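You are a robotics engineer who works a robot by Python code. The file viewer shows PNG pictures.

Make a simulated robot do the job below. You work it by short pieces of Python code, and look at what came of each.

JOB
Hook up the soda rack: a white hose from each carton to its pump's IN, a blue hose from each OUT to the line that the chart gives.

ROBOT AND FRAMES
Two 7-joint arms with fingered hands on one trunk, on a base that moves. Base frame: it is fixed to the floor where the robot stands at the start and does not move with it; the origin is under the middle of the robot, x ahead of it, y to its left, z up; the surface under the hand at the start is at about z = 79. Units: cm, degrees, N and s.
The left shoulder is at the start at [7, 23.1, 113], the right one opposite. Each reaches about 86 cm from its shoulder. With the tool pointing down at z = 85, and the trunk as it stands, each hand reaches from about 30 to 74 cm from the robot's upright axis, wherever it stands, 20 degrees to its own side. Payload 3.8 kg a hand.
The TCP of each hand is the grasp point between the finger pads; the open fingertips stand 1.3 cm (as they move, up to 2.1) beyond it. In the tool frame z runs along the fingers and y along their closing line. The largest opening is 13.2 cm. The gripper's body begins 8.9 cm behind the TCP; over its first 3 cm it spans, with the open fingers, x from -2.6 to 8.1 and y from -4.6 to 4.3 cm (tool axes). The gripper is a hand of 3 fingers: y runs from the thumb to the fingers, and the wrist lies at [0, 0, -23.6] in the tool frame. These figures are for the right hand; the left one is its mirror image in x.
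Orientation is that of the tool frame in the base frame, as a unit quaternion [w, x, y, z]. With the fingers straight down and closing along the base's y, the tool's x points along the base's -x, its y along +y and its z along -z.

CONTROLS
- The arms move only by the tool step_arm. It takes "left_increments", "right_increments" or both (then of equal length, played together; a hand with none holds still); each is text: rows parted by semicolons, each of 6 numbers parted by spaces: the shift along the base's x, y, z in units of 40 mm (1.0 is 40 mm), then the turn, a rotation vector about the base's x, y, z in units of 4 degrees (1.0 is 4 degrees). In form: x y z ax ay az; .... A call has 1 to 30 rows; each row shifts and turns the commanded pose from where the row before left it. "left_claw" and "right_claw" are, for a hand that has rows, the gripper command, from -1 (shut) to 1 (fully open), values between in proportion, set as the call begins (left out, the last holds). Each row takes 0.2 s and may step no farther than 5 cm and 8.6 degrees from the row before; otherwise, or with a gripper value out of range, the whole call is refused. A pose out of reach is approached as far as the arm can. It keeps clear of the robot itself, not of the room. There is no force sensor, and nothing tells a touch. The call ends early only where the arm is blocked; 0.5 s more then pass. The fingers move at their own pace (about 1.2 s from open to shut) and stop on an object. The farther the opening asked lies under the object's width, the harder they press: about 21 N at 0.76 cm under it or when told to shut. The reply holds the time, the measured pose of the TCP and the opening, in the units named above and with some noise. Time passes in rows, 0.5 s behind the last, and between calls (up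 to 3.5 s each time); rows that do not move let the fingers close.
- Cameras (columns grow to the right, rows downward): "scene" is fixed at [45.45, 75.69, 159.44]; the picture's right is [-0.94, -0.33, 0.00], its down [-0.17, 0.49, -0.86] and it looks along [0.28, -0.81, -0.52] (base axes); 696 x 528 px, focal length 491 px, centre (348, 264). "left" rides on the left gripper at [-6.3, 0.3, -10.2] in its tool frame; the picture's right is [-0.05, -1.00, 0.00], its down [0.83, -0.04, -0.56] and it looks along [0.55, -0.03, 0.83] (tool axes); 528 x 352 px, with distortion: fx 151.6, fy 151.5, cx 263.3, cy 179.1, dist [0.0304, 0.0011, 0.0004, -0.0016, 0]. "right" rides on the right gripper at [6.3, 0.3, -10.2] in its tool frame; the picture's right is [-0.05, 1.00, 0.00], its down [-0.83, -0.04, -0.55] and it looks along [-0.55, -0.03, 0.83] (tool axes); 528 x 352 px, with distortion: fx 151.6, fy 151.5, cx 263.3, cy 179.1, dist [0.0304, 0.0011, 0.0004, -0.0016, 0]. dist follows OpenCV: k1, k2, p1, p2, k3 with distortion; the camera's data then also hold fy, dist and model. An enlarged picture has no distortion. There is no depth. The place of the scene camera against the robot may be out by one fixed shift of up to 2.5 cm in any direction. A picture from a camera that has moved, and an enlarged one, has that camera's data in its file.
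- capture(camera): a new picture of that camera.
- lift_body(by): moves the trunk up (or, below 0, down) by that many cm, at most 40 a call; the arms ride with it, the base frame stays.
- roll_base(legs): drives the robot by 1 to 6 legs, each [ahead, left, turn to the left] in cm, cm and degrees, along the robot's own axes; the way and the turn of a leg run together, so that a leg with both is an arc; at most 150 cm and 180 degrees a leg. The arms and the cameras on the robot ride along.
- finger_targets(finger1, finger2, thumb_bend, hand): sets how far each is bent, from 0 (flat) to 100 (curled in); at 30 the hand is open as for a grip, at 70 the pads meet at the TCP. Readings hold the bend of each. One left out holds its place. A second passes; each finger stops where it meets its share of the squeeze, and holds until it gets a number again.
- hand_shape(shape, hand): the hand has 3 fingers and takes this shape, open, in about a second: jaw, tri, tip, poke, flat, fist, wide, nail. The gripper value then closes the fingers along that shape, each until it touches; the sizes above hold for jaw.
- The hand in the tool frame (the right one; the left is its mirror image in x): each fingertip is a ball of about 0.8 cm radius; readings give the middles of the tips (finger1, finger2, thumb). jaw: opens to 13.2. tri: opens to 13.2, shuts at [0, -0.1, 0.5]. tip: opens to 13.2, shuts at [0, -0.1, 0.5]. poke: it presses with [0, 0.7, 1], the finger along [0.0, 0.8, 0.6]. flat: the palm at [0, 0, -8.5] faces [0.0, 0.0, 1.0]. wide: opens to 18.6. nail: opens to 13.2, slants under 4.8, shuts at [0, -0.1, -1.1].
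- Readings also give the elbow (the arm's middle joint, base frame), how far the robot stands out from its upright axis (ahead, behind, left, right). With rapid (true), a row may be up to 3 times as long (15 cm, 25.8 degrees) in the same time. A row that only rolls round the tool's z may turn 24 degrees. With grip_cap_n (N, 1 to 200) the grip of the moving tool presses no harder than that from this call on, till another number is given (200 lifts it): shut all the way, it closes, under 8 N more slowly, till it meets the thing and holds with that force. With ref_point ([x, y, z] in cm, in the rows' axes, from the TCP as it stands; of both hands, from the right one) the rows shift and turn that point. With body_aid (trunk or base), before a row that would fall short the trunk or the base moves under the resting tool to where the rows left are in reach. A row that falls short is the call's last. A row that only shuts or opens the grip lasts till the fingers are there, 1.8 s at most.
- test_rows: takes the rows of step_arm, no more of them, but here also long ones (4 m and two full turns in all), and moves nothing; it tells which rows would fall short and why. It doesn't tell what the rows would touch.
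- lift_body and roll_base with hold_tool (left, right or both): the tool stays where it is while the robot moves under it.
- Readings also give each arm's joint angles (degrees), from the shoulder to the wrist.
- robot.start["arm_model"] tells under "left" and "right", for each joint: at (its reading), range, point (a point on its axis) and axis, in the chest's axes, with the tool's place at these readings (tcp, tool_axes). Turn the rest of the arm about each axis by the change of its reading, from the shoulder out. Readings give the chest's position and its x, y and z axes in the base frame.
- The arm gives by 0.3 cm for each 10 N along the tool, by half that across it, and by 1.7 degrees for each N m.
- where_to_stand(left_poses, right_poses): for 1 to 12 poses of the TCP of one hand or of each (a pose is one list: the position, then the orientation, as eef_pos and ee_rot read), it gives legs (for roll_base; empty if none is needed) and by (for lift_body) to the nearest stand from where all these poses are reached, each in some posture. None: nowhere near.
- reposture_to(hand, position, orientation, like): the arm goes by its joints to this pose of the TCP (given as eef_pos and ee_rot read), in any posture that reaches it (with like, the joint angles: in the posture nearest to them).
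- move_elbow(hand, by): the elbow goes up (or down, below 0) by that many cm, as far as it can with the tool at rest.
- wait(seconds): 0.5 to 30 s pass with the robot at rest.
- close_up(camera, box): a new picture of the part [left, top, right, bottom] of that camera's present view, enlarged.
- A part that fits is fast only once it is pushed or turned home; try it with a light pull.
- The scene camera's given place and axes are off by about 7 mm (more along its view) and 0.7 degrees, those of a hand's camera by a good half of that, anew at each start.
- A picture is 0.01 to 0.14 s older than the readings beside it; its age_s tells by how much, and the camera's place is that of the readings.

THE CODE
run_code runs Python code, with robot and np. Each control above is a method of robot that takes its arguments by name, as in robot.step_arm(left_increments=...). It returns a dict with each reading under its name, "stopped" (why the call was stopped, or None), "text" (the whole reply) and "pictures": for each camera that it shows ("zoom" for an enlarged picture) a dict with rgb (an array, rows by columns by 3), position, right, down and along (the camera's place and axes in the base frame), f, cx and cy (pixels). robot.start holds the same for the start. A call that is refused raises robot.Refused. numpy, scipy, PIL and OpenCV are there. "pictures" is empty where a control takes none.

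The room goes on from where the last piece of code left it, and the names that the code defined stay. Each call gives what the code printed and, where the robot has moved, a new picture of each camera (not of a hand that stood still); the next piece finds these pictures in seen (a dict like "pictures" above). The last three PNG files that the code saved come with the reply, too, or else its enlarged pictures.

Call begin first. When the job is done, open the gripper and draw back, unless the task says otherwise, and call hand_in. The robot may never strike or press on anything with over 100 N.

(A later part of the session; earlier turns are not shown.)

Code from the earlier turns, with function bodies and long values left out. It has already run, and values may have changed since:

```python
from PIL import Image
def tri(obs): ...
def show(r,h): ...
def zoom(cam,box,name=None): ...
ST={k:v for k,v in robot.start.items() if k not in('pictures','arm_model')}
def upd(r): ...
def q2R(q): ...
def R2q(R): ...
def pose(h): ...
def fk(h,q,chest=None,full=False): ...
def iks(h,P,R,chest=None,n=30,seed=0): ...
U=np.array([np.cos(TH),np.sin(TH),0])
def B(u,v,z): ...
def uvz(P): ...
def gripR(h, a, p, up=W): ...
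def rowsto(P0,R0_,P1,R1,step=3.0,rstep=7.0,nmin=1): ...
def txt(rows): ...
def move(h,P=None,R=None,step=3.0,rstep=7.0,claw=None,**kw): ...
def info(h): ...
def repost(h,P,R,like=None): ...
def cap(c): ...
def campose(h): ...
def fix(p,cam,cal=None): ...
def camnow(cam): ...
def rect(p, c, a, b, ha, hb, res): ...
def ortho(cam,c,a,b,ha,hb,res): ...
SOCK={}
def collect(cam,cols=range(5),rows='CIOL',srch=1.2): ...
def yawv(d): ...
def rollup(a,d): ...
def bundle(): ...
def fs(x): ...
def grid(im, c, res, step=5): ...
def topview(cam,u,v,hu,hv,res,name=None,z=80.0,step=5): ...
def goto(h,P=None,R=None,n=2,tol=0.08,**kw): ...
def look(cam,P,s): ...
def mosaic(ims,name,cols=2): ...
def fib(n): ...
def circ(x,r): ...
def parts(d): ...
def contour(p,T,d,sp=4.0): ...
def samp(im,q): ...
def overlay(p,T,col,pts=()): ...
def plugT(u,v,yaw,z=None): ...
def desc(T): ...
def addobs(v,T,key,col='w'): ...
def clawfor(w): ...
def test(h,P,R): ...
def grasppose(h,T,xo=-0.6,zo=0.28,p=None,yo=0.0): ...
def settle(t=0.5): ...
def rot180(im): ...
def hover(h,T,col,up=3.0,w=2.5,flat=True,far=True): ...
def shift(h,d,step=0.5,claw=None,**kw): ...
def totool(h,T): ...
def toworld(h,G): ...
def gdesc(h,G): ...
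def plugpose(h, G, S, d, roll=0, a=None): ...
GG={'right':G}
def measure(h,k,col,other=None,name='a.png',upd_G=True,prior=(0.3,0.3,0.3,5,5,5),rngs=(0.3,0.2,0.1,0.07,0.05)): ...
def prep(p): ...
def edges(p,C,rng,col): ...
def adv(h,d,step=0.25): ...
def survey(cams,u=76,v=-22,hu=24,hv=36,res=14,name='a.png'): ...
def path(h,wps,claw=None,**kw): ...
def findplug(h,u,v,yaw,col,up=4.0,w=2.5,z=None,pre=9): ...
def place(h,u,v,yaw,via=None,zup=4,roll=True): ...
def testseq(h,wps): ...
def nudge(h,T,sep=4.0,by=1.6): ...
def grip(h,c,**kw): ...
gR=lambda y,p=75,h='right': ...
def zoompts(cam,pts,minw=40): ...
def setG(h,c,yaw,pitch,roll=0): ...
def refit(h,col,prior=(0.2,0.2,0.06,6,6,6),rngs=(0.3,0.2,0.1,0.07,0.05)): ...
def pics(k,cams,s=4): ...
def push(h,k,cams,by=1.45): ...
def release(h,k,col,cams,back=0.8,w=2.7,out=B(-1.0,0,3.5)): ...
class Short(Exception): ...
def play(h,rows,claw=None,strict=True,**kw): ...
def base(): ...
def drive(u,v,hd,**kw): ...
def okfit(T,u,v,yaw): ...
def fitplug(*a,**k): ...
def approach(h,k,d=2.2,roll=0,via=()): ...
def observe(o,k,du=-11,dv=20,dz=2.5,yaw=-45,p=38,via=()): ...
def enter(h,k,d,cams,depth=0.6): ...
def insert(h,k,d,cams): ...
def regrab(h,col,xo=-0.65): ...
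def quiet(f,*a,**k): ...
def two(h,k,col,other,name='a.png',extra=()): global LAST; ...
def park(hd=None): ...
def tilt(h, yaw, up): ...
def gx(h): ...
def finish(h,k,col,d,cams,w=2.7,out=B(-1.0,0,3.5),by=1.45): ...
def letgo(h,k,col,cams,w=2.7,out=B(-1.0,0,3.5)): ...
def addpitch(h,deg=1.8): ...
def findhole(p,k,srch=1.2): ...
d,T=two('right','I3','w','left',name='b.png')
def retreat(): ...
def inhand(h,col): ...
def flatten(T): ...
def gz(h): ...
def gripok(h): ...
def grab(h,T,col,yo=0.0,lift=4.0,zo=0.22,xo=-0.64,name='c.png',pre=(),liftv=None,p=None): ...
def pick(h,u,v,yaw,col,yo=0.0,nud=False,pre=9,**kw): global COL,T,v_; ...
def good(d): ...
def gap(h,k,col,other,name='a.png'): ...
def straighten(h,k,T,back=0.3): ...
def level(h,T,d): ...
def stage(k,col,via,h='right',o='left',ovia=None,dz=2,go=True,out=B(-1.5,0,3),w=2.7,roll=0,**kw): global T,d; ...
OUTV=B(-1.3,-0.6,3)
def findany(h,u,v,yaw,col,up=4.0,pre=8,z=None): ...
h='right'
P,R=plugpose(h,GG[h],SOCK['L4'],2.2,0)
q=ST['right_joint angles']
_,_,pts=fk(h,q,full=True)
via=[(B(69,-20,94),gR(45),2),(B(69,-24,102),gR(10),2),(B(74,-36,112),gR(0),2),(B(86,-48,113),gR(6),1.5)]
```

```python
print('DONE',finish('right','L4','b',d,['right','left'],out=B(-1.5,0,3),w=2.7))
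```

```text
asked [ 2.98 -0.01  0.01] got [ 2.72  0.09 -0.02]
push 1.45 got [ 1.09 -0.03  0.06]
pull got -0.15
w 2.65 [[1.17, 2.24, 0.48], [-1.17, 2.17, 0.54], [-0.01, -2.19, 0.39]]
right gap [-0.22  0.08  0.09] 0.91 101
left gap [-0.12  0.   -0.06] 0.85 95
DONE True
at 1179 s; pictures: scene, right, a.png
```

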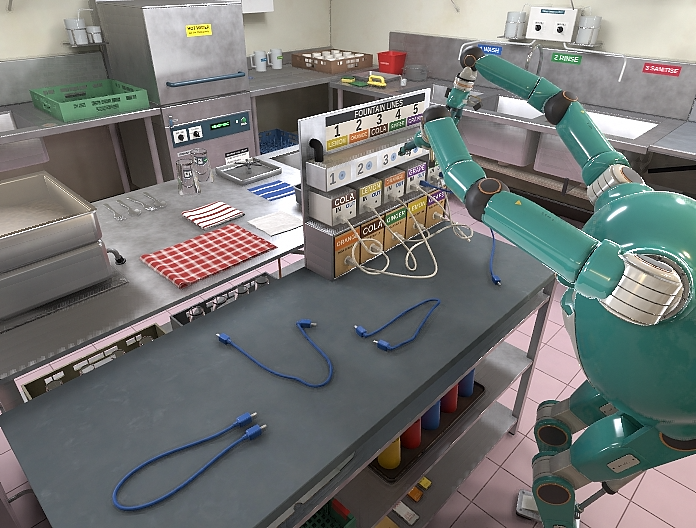

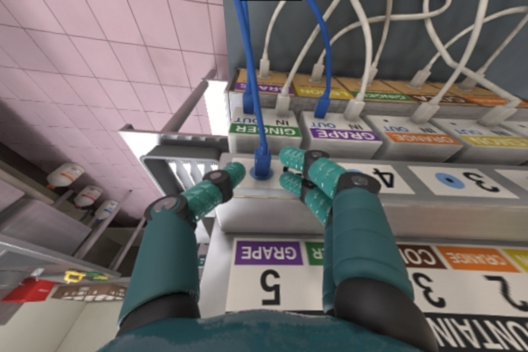

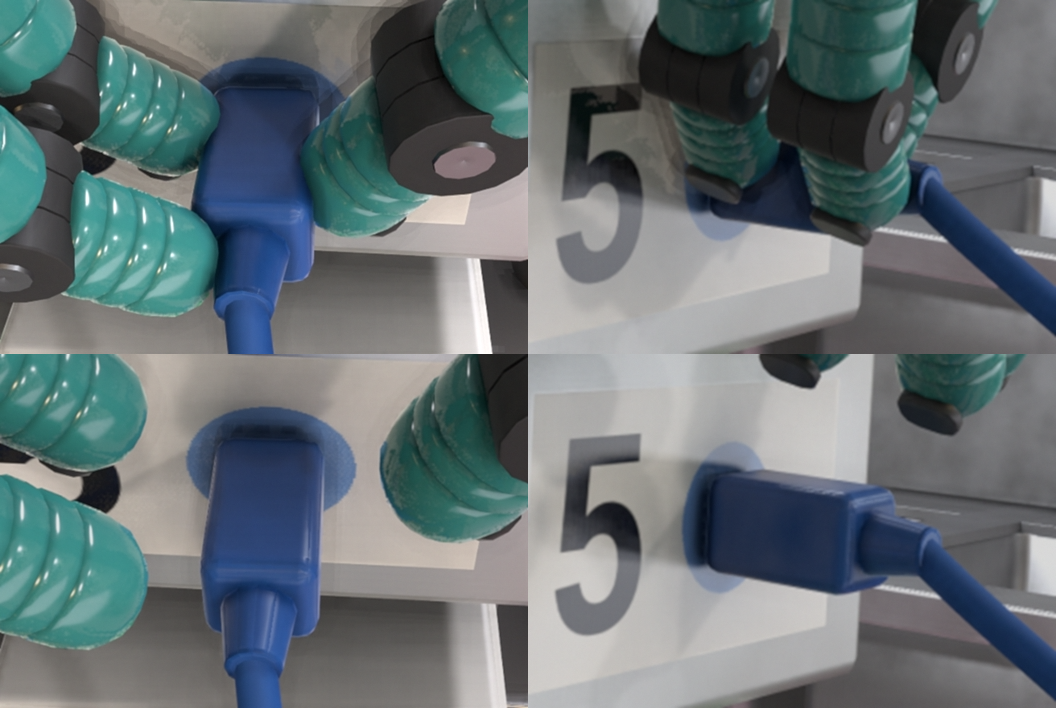

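```python
shift('left',B(-3,2,3),2.0)
shift('right',B(-2,0,4),2.0)
retreat()
path('right',[(B(76,-46,120),None,2.5)])
park()
drive(23.4,-6,24)
im,_=topview('scene',80,-8,30,48,12,'a.png')
Image.fromarray(rot180(cap('right')['rgb'])).resize((1056,704),Image.LANCZOS).save('c.png')
```

```text
NOTE None ['right hand out of reach, approached as far as the arm can: row 4 (row 4: joint 1, 6 at its end (1 is at the shoulder); short by 0.9 cm and 0.0 degrees)']
Traceback (most recent call last):
  File "code140", line 4, in <module>
    path('right',[(B(76,-46,120),None,2.5)])
    ~~~~^^^^^^^^^^^^^^^^^^^^^^^^^^^^^^^^^^^^
  File "code34", line 5, in path
    return play(h,rows,claw,**kw)
  File "code46", line 9, in play
    if strict and (r['stopped'] or any(('short' in l or 'out of reach' in l) for l in ex)): raise Short()
                                                                                            ^^^^^^^^^^^^^
Short
at 1188 s; pictures: scene, right, left
```

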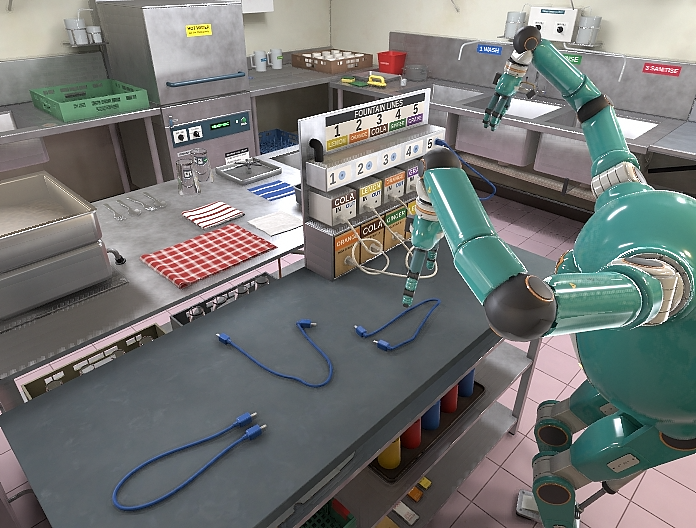

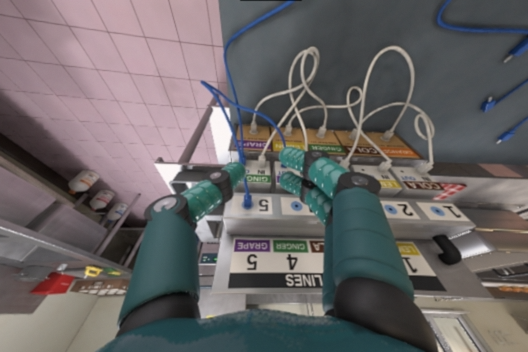

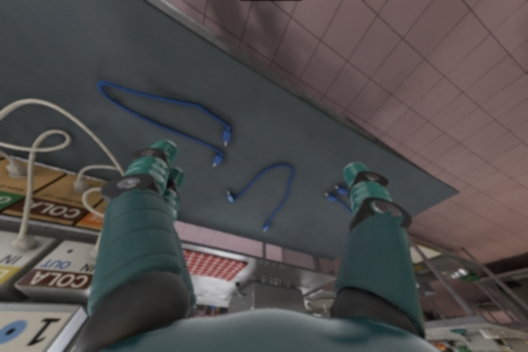

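```python
info('right')
park()
drive(23.4,-6,24)
im,_=topview('scene',80,-8,30,48,12,'a.png')
Image.fromarray(rot180(cap('right')['rgb'])).resize((1056,704),Image.LANCZOS).save('c.png')
```

```text
right uvz [ 79.22 -46.43 120.38] z [ 0.23  0.03 -0.97] w 2.59 q [158.3, 104.2, -93.4, 94.8, 105.4, -115.8, -49.8] elb [ 57.54 -64.35 124.97]
NOTE None ['right hand out of reach, approached as far as the arm can: row 1 (row 1: joint 1, 6 at its end (1 is at the shoulder); short by 1.0 cm and 0.0 degrees)']
Traceback (most recent call last):
  File "code141", line 2, in <module>
    park()
    ~~~~^^
  File "code57", line 7, in park
    wp.append((o+f*44+l*s*24+W*105,gR(h0,85,h),3.5));path(h,wp)
                                                     ~~~~^^^^^^
  File "code34", line 5, in path
    return play(h,rows,claw,**kw)
  File "code46", line 9, in play
    if strict and (r['stopped'] or any(('short' in l or 'out of reach' in l) for l in ex)): raise Short()
                                                                                            ^^^^^^^^^^^^^
Short
at 1189 s; pictures: scene, right, left
```

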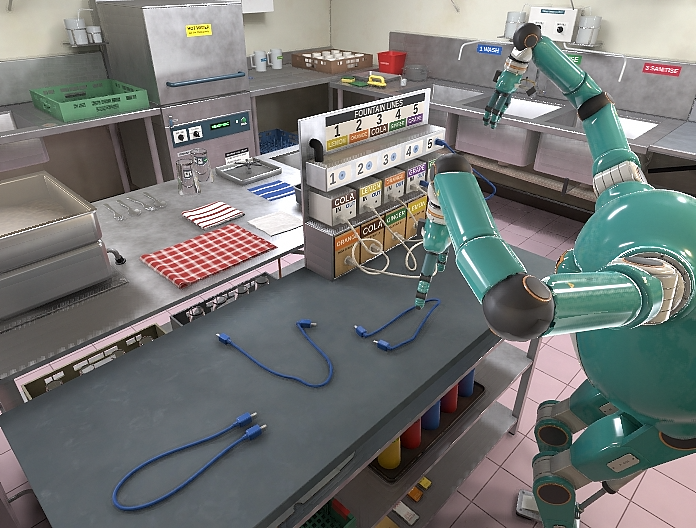

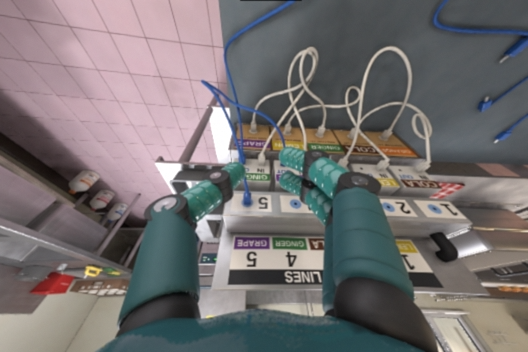

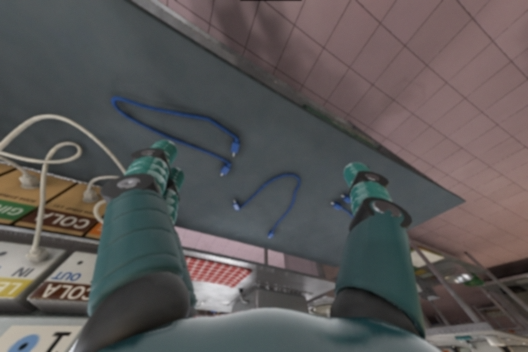

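```python
wp=[(B(79,-38,113),gR(10,68),2.5),(B(76,-30,108),gR(20,75),2.5)]
print(testseq('right',[(a,b) for a,b,c in wp]))
path('right',wp)
park()
drive(23.4,-6,24)
im,_=topview('scene',80,-8,30,48,12,'a.png')
Image.fromarray(rot180(cap('right')['rgb'])).resize((1056,704),Image.LANCZOS).save('c.png')
```

```text
every row is in reach
base [23.7 -5.7 23.9]
at 1195 s; pictures: scene, right, left, a.png, c.png
```

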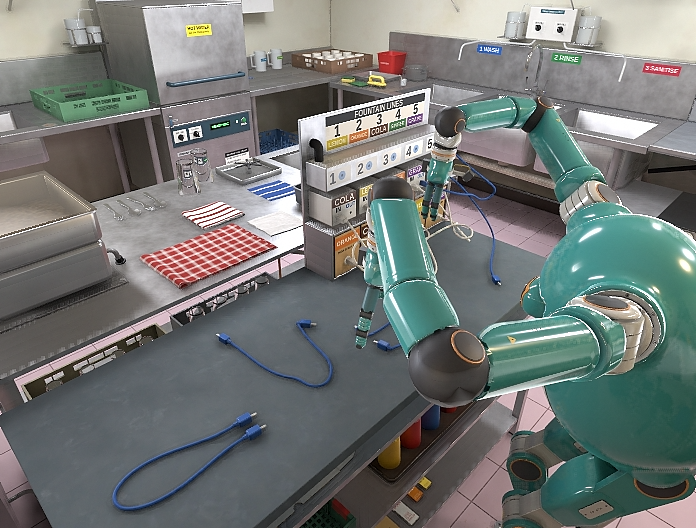

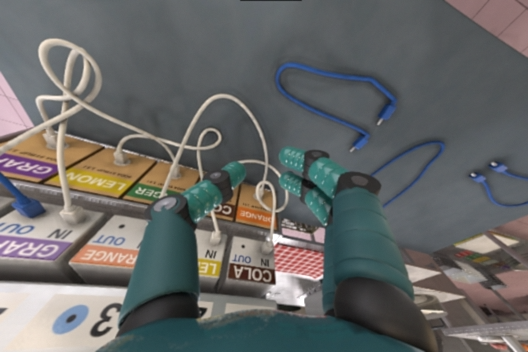

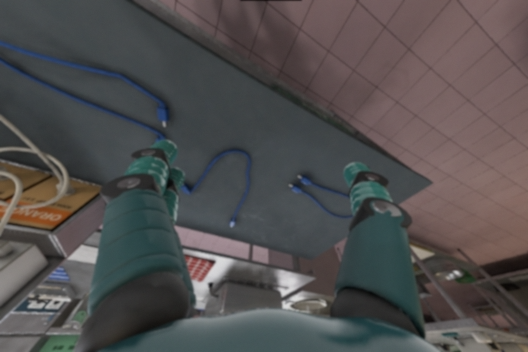

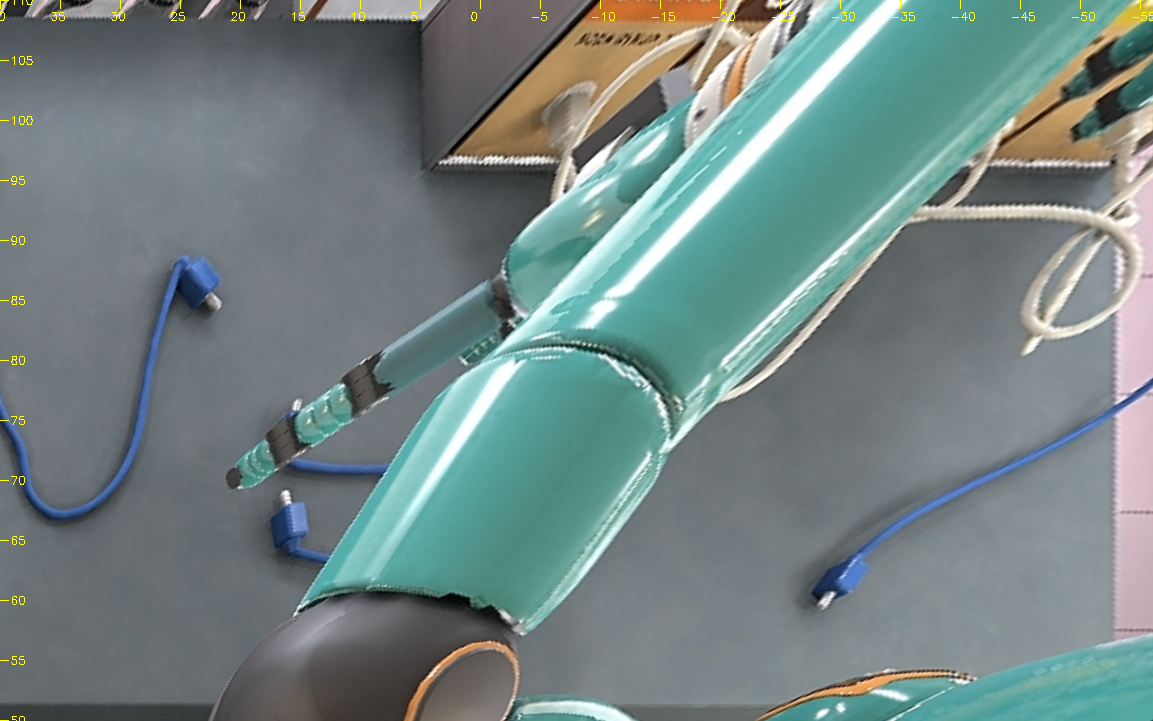

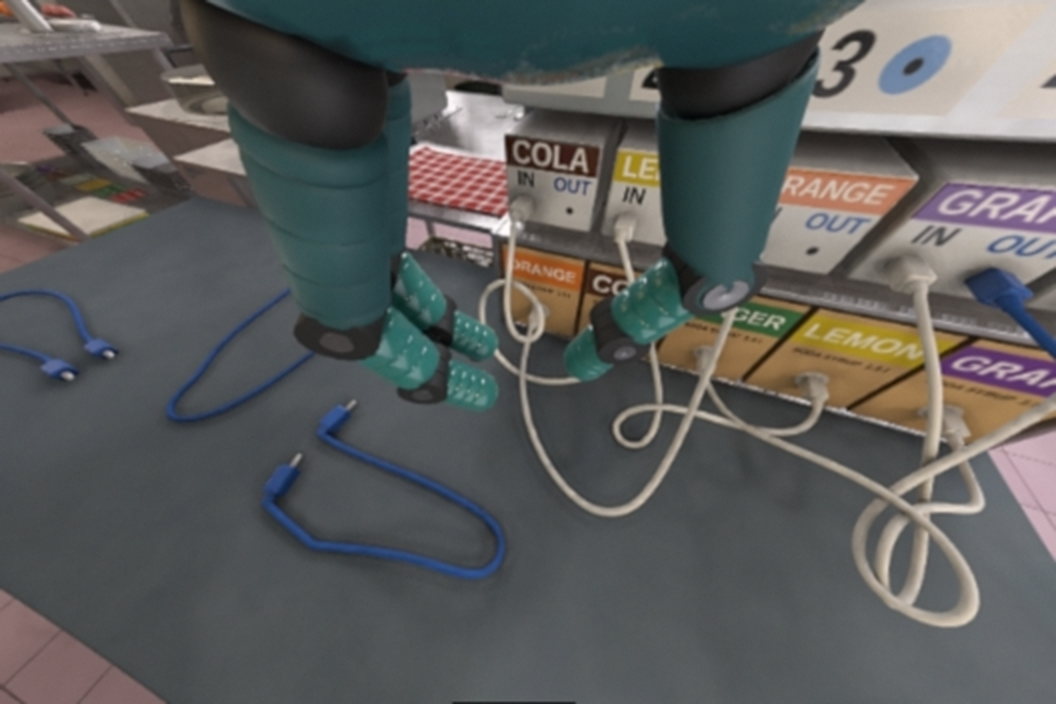

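```python
shift('left',B(-2,7,0),2.0)
COL='b'
T,v_=findplug('right',74,15.5,-8,'b');mosaic([rot180(overlay(v_,T,'b'))],'b.png')
```

```text
right uvz [73.44 15.82 84.81] z [ 0.26 -0.04 -0.97] w 2.42 q [126.8, 31.5, -105.4, 86.3, 94.1, -69.2, 21.9] elb [ 68.42 -10.81 119.62]
fit n [120] med err 0.004 inl 0.95 dx [-0.1  -0.01  0.11 -0.08  0.62 -3.56]
c [73.9  15.5  80.06] yaw -11.6 pitch -0.6 roll -0.1
at 1200 s; pictures: scene, right, left, b.png
```

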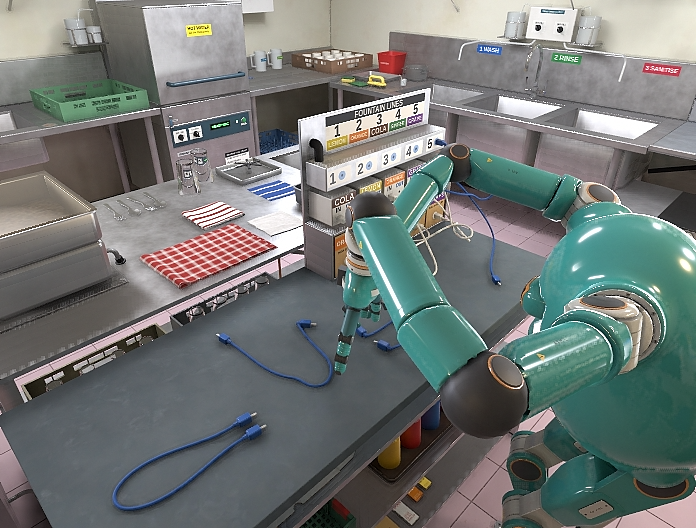

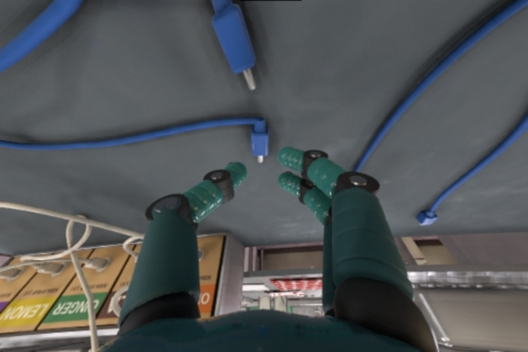

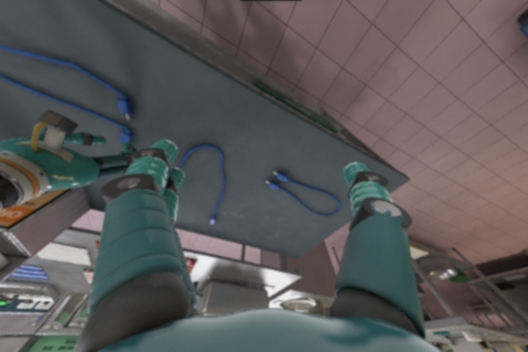

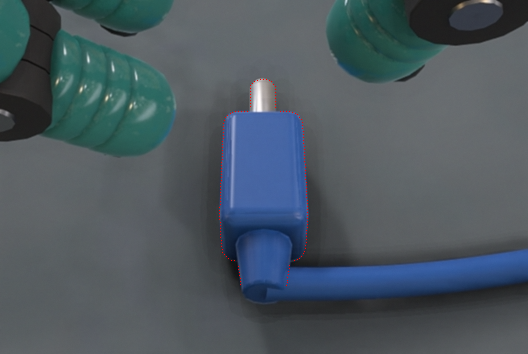

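```python
grab('right',flatten(T),'b',yo=0.05,xo=-0.72,pre=[rot180(overlay(v_,T,'b'))]);print(gx('right'),gz('right'))
```

```text
at grasp err [ 0.11  0.08 -0.21] 1.0 101
w 1.22 [[1.2, 1.34, 0.44], [-1.2, 1.4, 0.6], [-0.06, -1.31, 0.31]]
w 1.22 grip c [ 0.77 -0.01 -0.3 ] yaw -8.3 pitch 0.5 roll -1.3 1.0
0.7680074274146748 -0.30404921590314815
at 1208 s; pictures: scene, right, c.png
```

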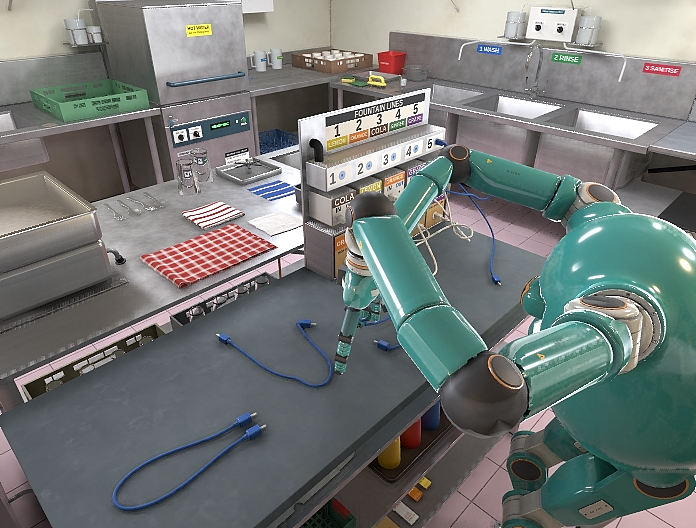

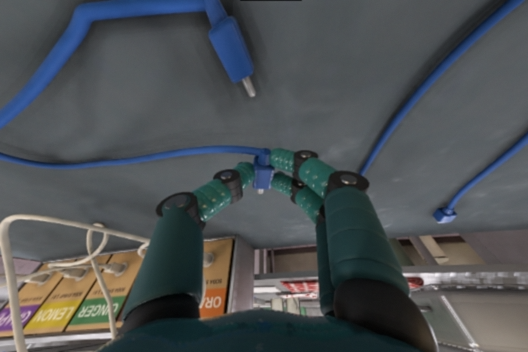

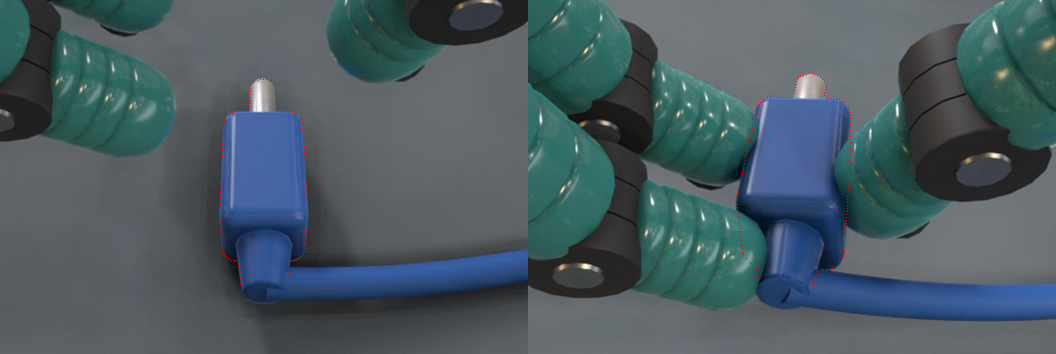

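```python
addpitch('right',1.8)
via=[(B(74,12,96),gR(-8),2),(B(75,-2,106),gR(-5),2),(B(79,-20,107),gR(0),2),(B(86,-28,102),gR(6),1.5)]
stage('O2','b',via,dz=6,yaw=-55,roll=13,w=2.3,out=OUTV,go=False)
```

```text
right uvz [ 92.45 -28.09  99.19] z [ 0.22  0.25 -0.94] w 1.22 q [130.4, 101.6, -108.4, 85.6, 113.7, -69.6, -66.9] elb [ 60.57 -46.95 121.8 ]
left uvz [ 87.39  -7.73 104.23] z [ 0.45 -0.65 -0.61] w 13.1 q [111.9, 13.1, -51.5, 56.8, 88.2, -56.7, -107.1] elb [ 53.02  23.92 110.56]
right hole [-0.   -0.08  0.07]; left hole [-0.    0.16  0.09]; mono [ 2.22 -0.04  0.09] 0.95 39
   0 0.93 114 [ 2.3  -0.02  0.02]
   -0.2 0.93 114 [ 2.31 -0.02  0.02]
   0.2 0.89 57 [ 2.15 -0.05  0.13]
   -0.4 0.77 60 [ 2.46  0.03 -0.13]
grip c [ 0.69  0.02 -0.24] yaw -8.8 pitch 1.0 roll -1.3 | world c [ 93.2  -27.79  98.54] yaw -0.2 pitch -1.3 roll 11.3
hole-tip [ 2.3  -0.02  0.02]
right hole [-0.   -0.08  0.22]; left hole [-0.   -0.03  0.  ]; mono [ 2.04 -0.04  0.18] 1.0 43
   0 0.87 62 [ 2.08 -0.03  0.16]
   -0.2 0.98 116 [ 2.32  0.02 -0.01]
   0.2 0.76 74 [ 1.75 -0.1   0.43]
   -0.4 0.99 117 [ 2.33  0.02 -0.01]
grip c [ 0.76  0.04 -0.01] yaw -9.0 pitch 1.1 roll -0.5 | world c [ 93.17 -27.84  98.64] yaw 0.2 pitch 0.6 roll 12.5
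hole-tip [ 2.33  0.02 -0.01]
NOT INSERTED
at 1224 s; pictures: scene, right, left, b.png
```

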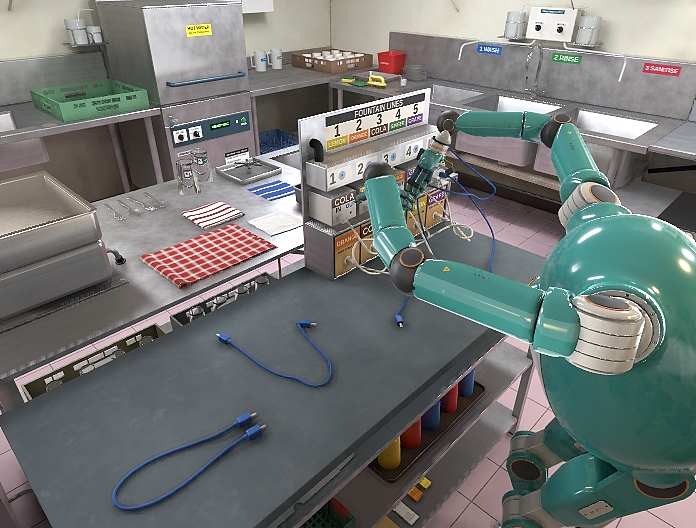

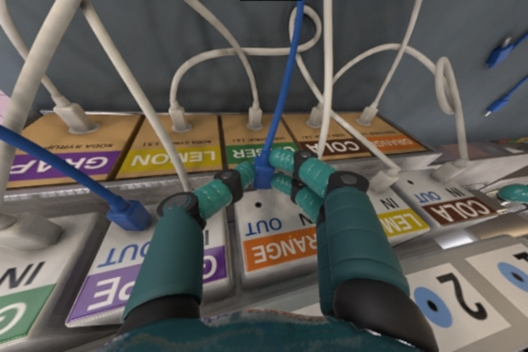

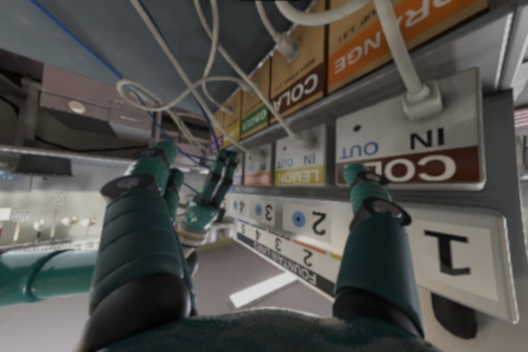

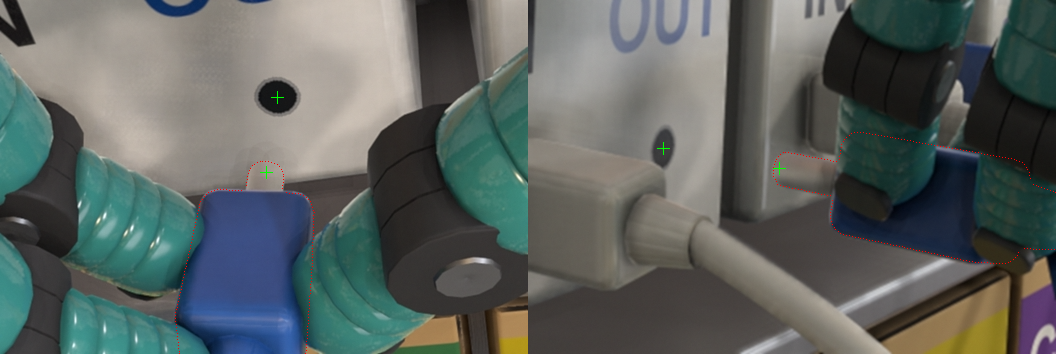

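```python
print('DONE',finish('right','O2','b',d,['right','left'],out=OUTV,w=2.3))
```

```text
asked [ 2.93  0.02 -0.01] got [ 2.78 -0.09  0.15]
push 1.45 got [ 1.1   0.14 -0.05]
pull got -0.13
w 2.4 [[1.19, 2.07, 0.48], [-1.34, 2.01, 0.42], [0.0, -2.09, 0.4]]
right gap [-0.12  0.1   0.22] 0.98 98
left gap [-0.38  0.58  0.13] 0.93 101
DONE True
at 1234 s; pictures: scene, right, a.png
```

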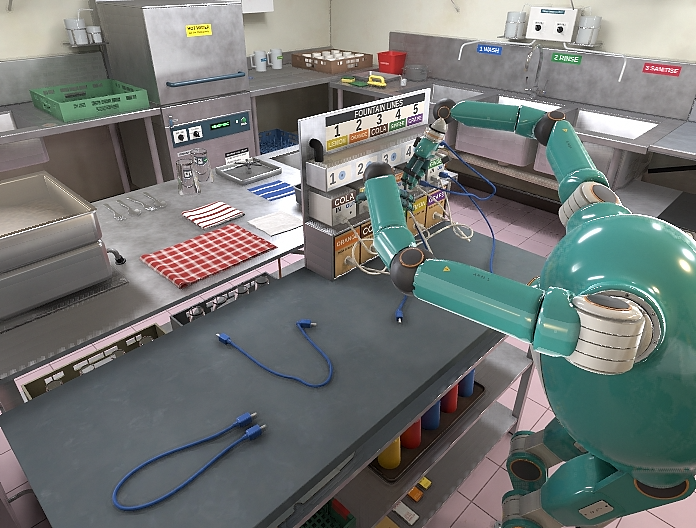

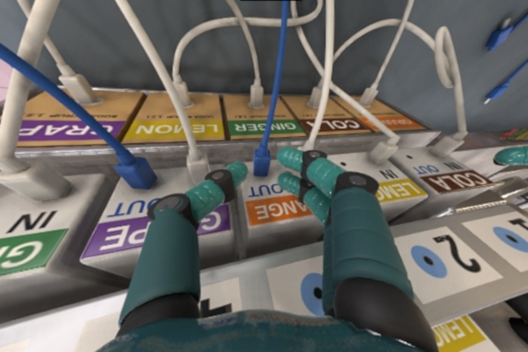

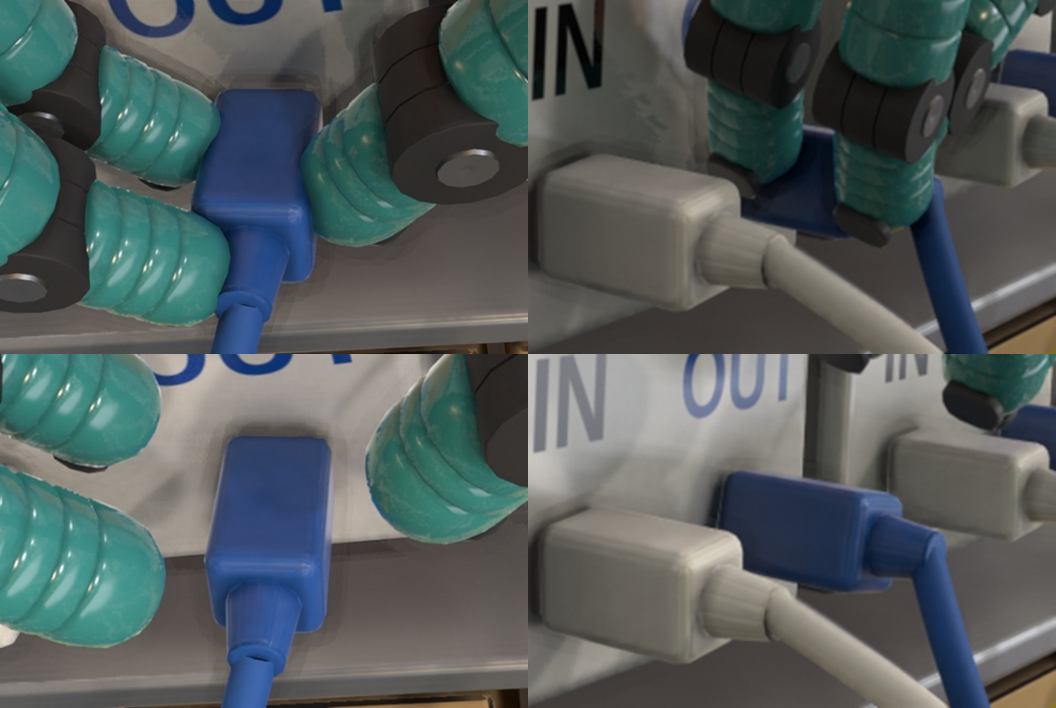

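```python
shift('left',B(-2,2,6),2.0)
retreat();park()
drive(23.6,38,24)
im1,_=topview('right',80,20,28,40,12,z=79.6)
mosaic([im1],'a.png')
Image.fromarray(rot180(cap('right')['rgb'])).resize((1056,704),Image.LANCZOS).save('c.png')
```

```text
base [23.7 37.7 23.5]
at 1249 s; pictures: scene, right, left, a.png, c.png
```

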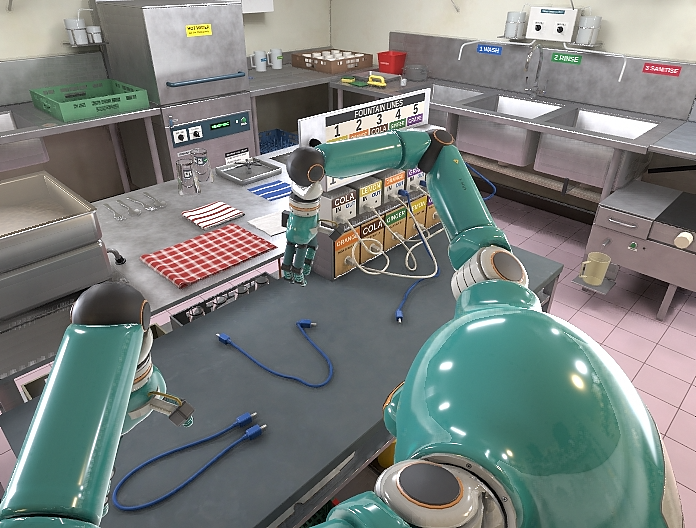

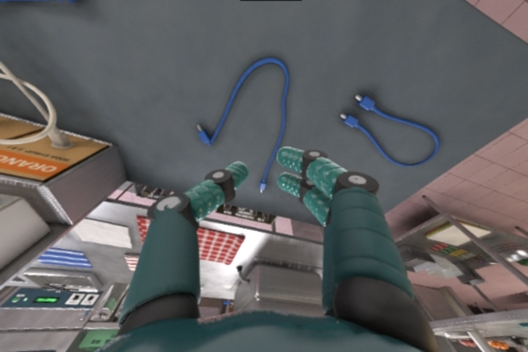

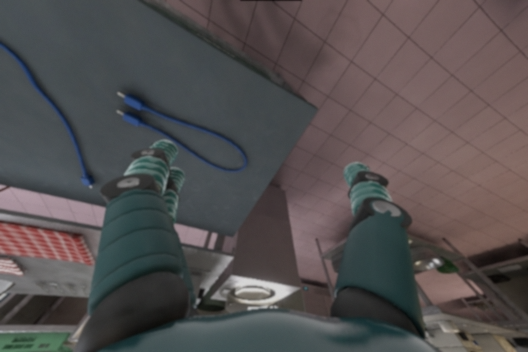

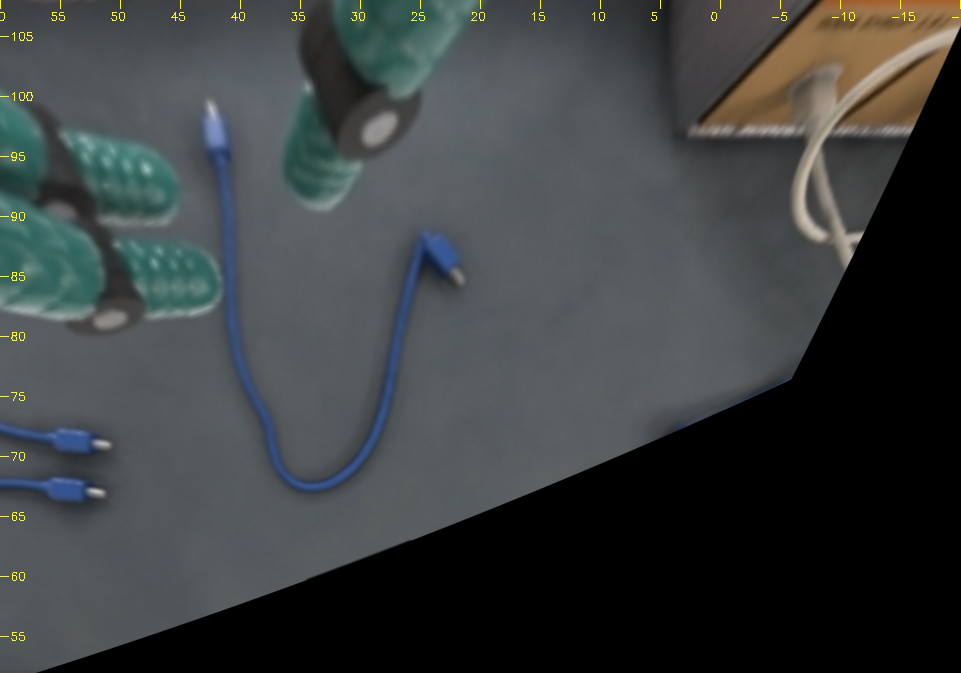

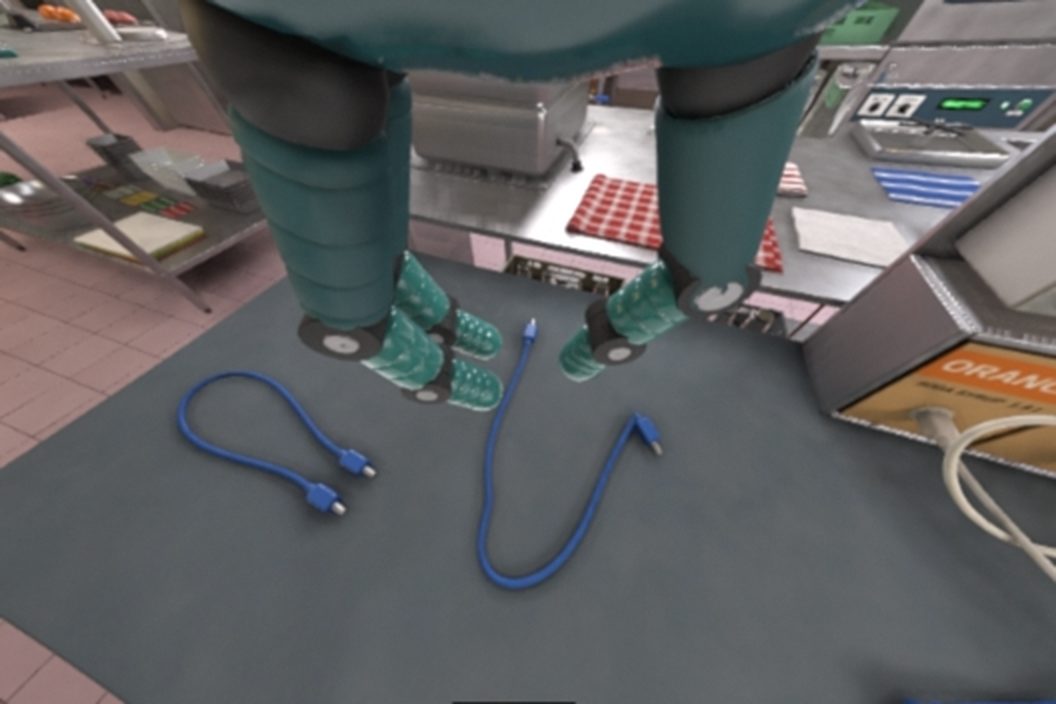

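```python
print(pick('right',97,42,5,'b',yo=0.05,xo=-0.72),gx('right'),gz('right'))
```

```text
right uvz [96.37 42.   84.96] z [ 0.26  0.03 -0.97] w 2.5 q [117.5, 55.4, -104.9, 68.9, 98.1, -62.0, -33.2] elb [ 72.25  19.19 116.53]
fit n [130] med err 0.003 inl 1.00 dx [-0.91 -0.06  0.05  0.13 -1.24  3.55]
c [96.1  41.86 80.  ] yaw 8.5 pitch 1.2 roll 0.1
at grasp err [-0.04  0.1  -0.02] 1.0 109
w 1.32 [[1.13, 1.3, 0.37], [-1.18, 1.43, 0.31], [0.06, -1.21, 0.29]]
w 1.17 grip c [ 1.04  0.12 -0.42] yaw -6.4 pitch 2.6 roll -2.8 0.95
True 1.0434814770921297 -0.4154303113240989
at 1259 s; pictures: scene, right, c.png
```

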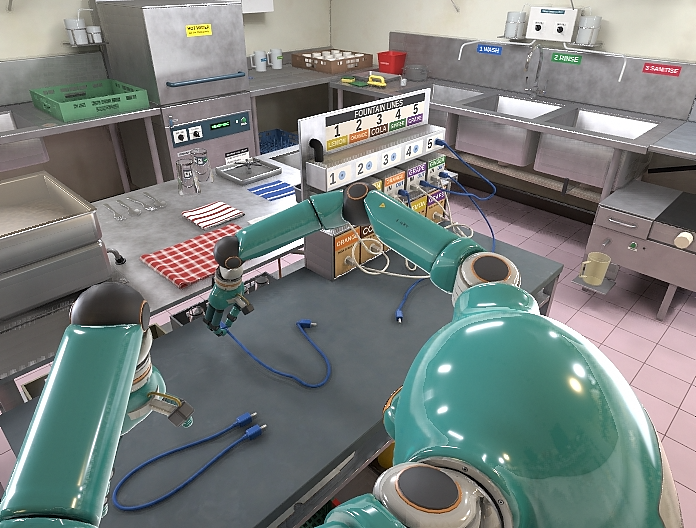

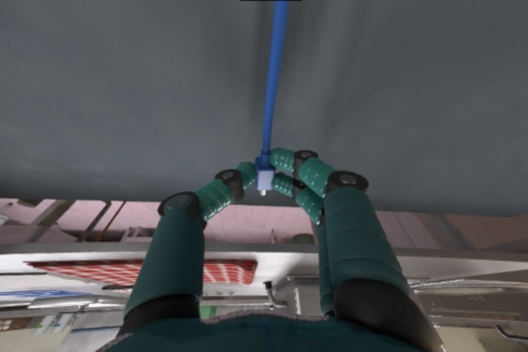

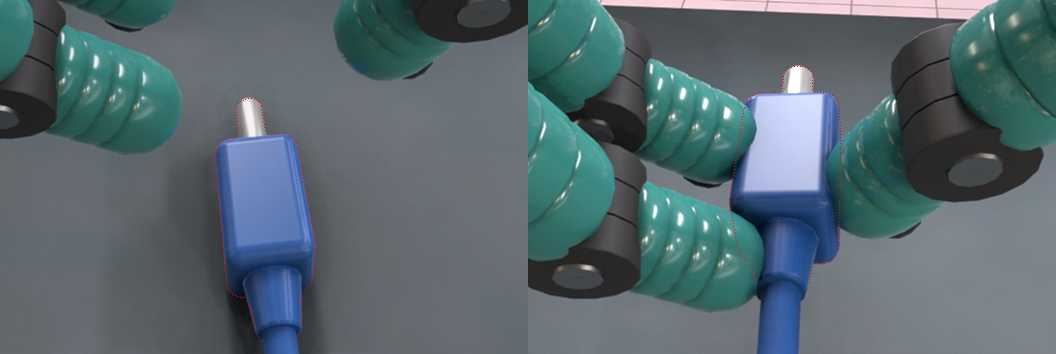

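```python
h='right';addpitch(h,1.0)
wp=[(B(91,41,100),gR(5),2),(B(83,37,120),tilt(h,5,25),2),(B(76,33,143),tilt(h,5,50),2)]
t=testseq(h,[(a,b) for a,b,c in wp]);print(t)
if 'every row' in t:
    path(h,wp);settle(1.5);info(h)
Image.fromarray(look('scene',B(76,30,90),22)['rgb']).save('a.png')
```

```text
every row is in reach
right uvz [ 76.1   33.01 142.88] z [ 0.9   0.08 -0.43] w 1.17 q [166.7, 74.9, -73.6, 99.2, 76.6, -111.4, -26.7] elb [ 59.61   7.9  134.91]
at 1269 s; pictures: scene, right, a.png
```

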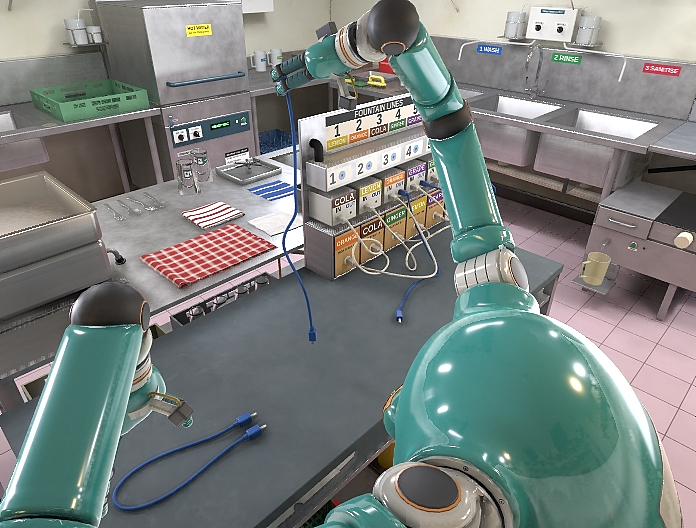

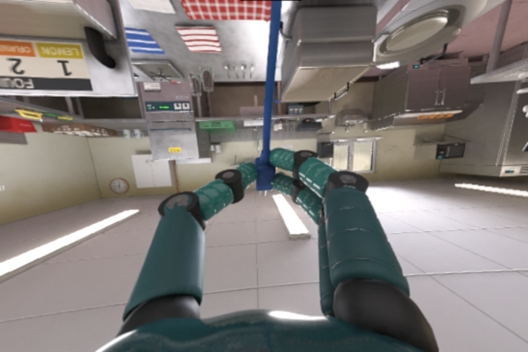

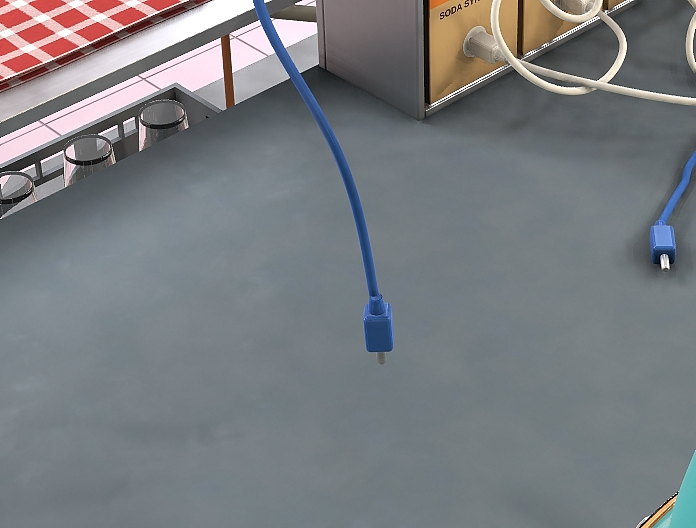

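```python
wp=[(B(74,33,140),tilt(h,0,50),1.5),(B(74,26,133),tilt(h,0,42),1.5),(B(76,12,122),tilt(h,0,25),2),(B(79,4,112),tilt(h,0,5),2)]
t=testseq(h,[(a,b) for a,b,c in wp]);print(t)
if 'every row' in t:
    path(h,wp);settle(1.0);info(h);info('left')
Image.fromarray(look('scene',B(76,20,85),22)['rgb']).save('a.png')
```

```text
every row is in reach
right uvz [ 78.87   4.05 111.91] z [ 0.35 -0.   -0.94] w 1.16 q [136.1, 125.4, -79.2, 109.0, 98.3, -103.8, -54.0] elb [ 49.82 -10.15 118.3 ]
left uvz [ 54.87  77.37 104.95] z [ 0.08  0.03 -1.  ] w 13.1 q [110.8, 81.4, -55.1, 114.6, 107.7, -103.7, -27.7] elb [ 29.99  92.76 119.33]
at 1279 s; pictures: scene, right, a.png
```

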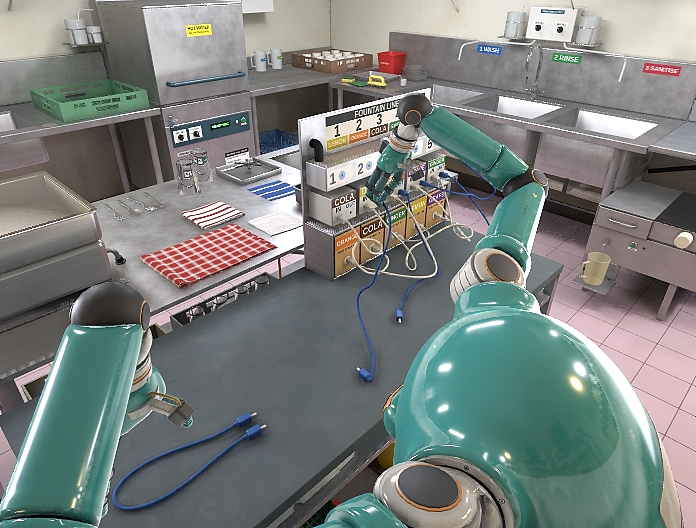

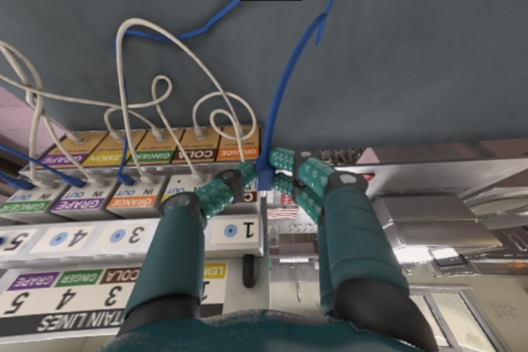

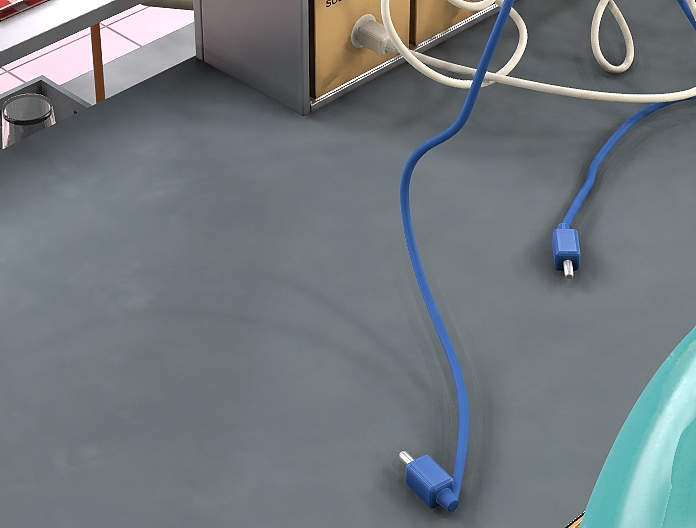

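```python
drive(23.6,5,24,hold_tool='right');info('right');info('left')
via=[(B(81,-10,107),gR(0),2),(B(86,-17,102),gR(6),1.5)]
stage('O1','b',via,dz=6,yaw=-55,roll=13,w=2.3,out=OUTV,go=False)
```

```text
base [23.8  4.8 23.7]
right uvz [ 79.38   3.5  111.99] z [ 0.35 -0.   -0.94] w 1.16 q [138.0, 77.2, -79.5, 107.1, 100.4, -100.3, -7.3] elb [ 66.66 -24.97 126.31]
left uvz [ 55.07  43.96 105.  ] z [ 0.08  0.03 -1.  ] w 13.1 q [111.2, 81.4, -55.0, 114.5, 107.8, -103.9, -27.6] elb [ 29.9   59.62 119.02]
right uvz [ 92.03 -16.9   99.24] z [ 0.2   0.24 -0.95] w 1.16 q [117.3, 102.0, -89.7, 87.7, 111.1, -74.4, -61.5] elb [ 61.35 -37.01 120.12]
left uvz [ 87.35   3.42 104.38] z [ 0.45 -0.65 -0.61] w 13.1 q [112.4, 16.6, -52.6, 61.2, 88.8, -56.6, -104.3] elb [ 53.65  35.93 110.63]
right hole [ 0.   -0.1  -0.14]; left hole [ 0.    0.08 -0.02]; mono [ 2.47 -0.09 -0.25] 1.0 48
   0 0.95 131 [ 2.61 -0.07 -0.37]
   -0.2 0.95 131 [ 2.61 -0.07 -0.37]
   0.2 0.79 75 [ 2.23 -0.13 -0.08]
   -0.4 0.95 130 [ 2.61 -0.07 -0.37]
grip c [ 0.83  0.1  -0.3 ] yaw -6.6 pitch 6.7 roll -3.9 | world c [ 92.89 -16.54  98.49] yaw -0.9 pitch 3.1 roll 8.7
hole-tip [ 2.61 -0.07 -0.37]
right hole [-0.   -0.12  0.16]; left hole [-0.    0.07 -0.03]; mono [ 2.4  -0.08  0.2 ] 1.0 49
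   0 0.95 127 [ 2.57 -0.05  0.05]
   -0.2 0.94 126 [ 2.57 -0.05  0.05]
   0.2 0.68 82 [ 2.15 -0.15  0.45]
   -0.4 0.94 127 [ 2.57 -0.05  0.05]
grip c [ 0.83  0.14 -0.14] yaw -6.6 pitch 6.9 roll -4.1 | world c [ 92.93 -16.66  98.49] yaw 0.8 pitch 0.6 roll 8.8
hole-tip [ 2.57 -0.05  0.05]
NOT INSERTED
at 1298 s; pictures: scene, right, left, b.png
```

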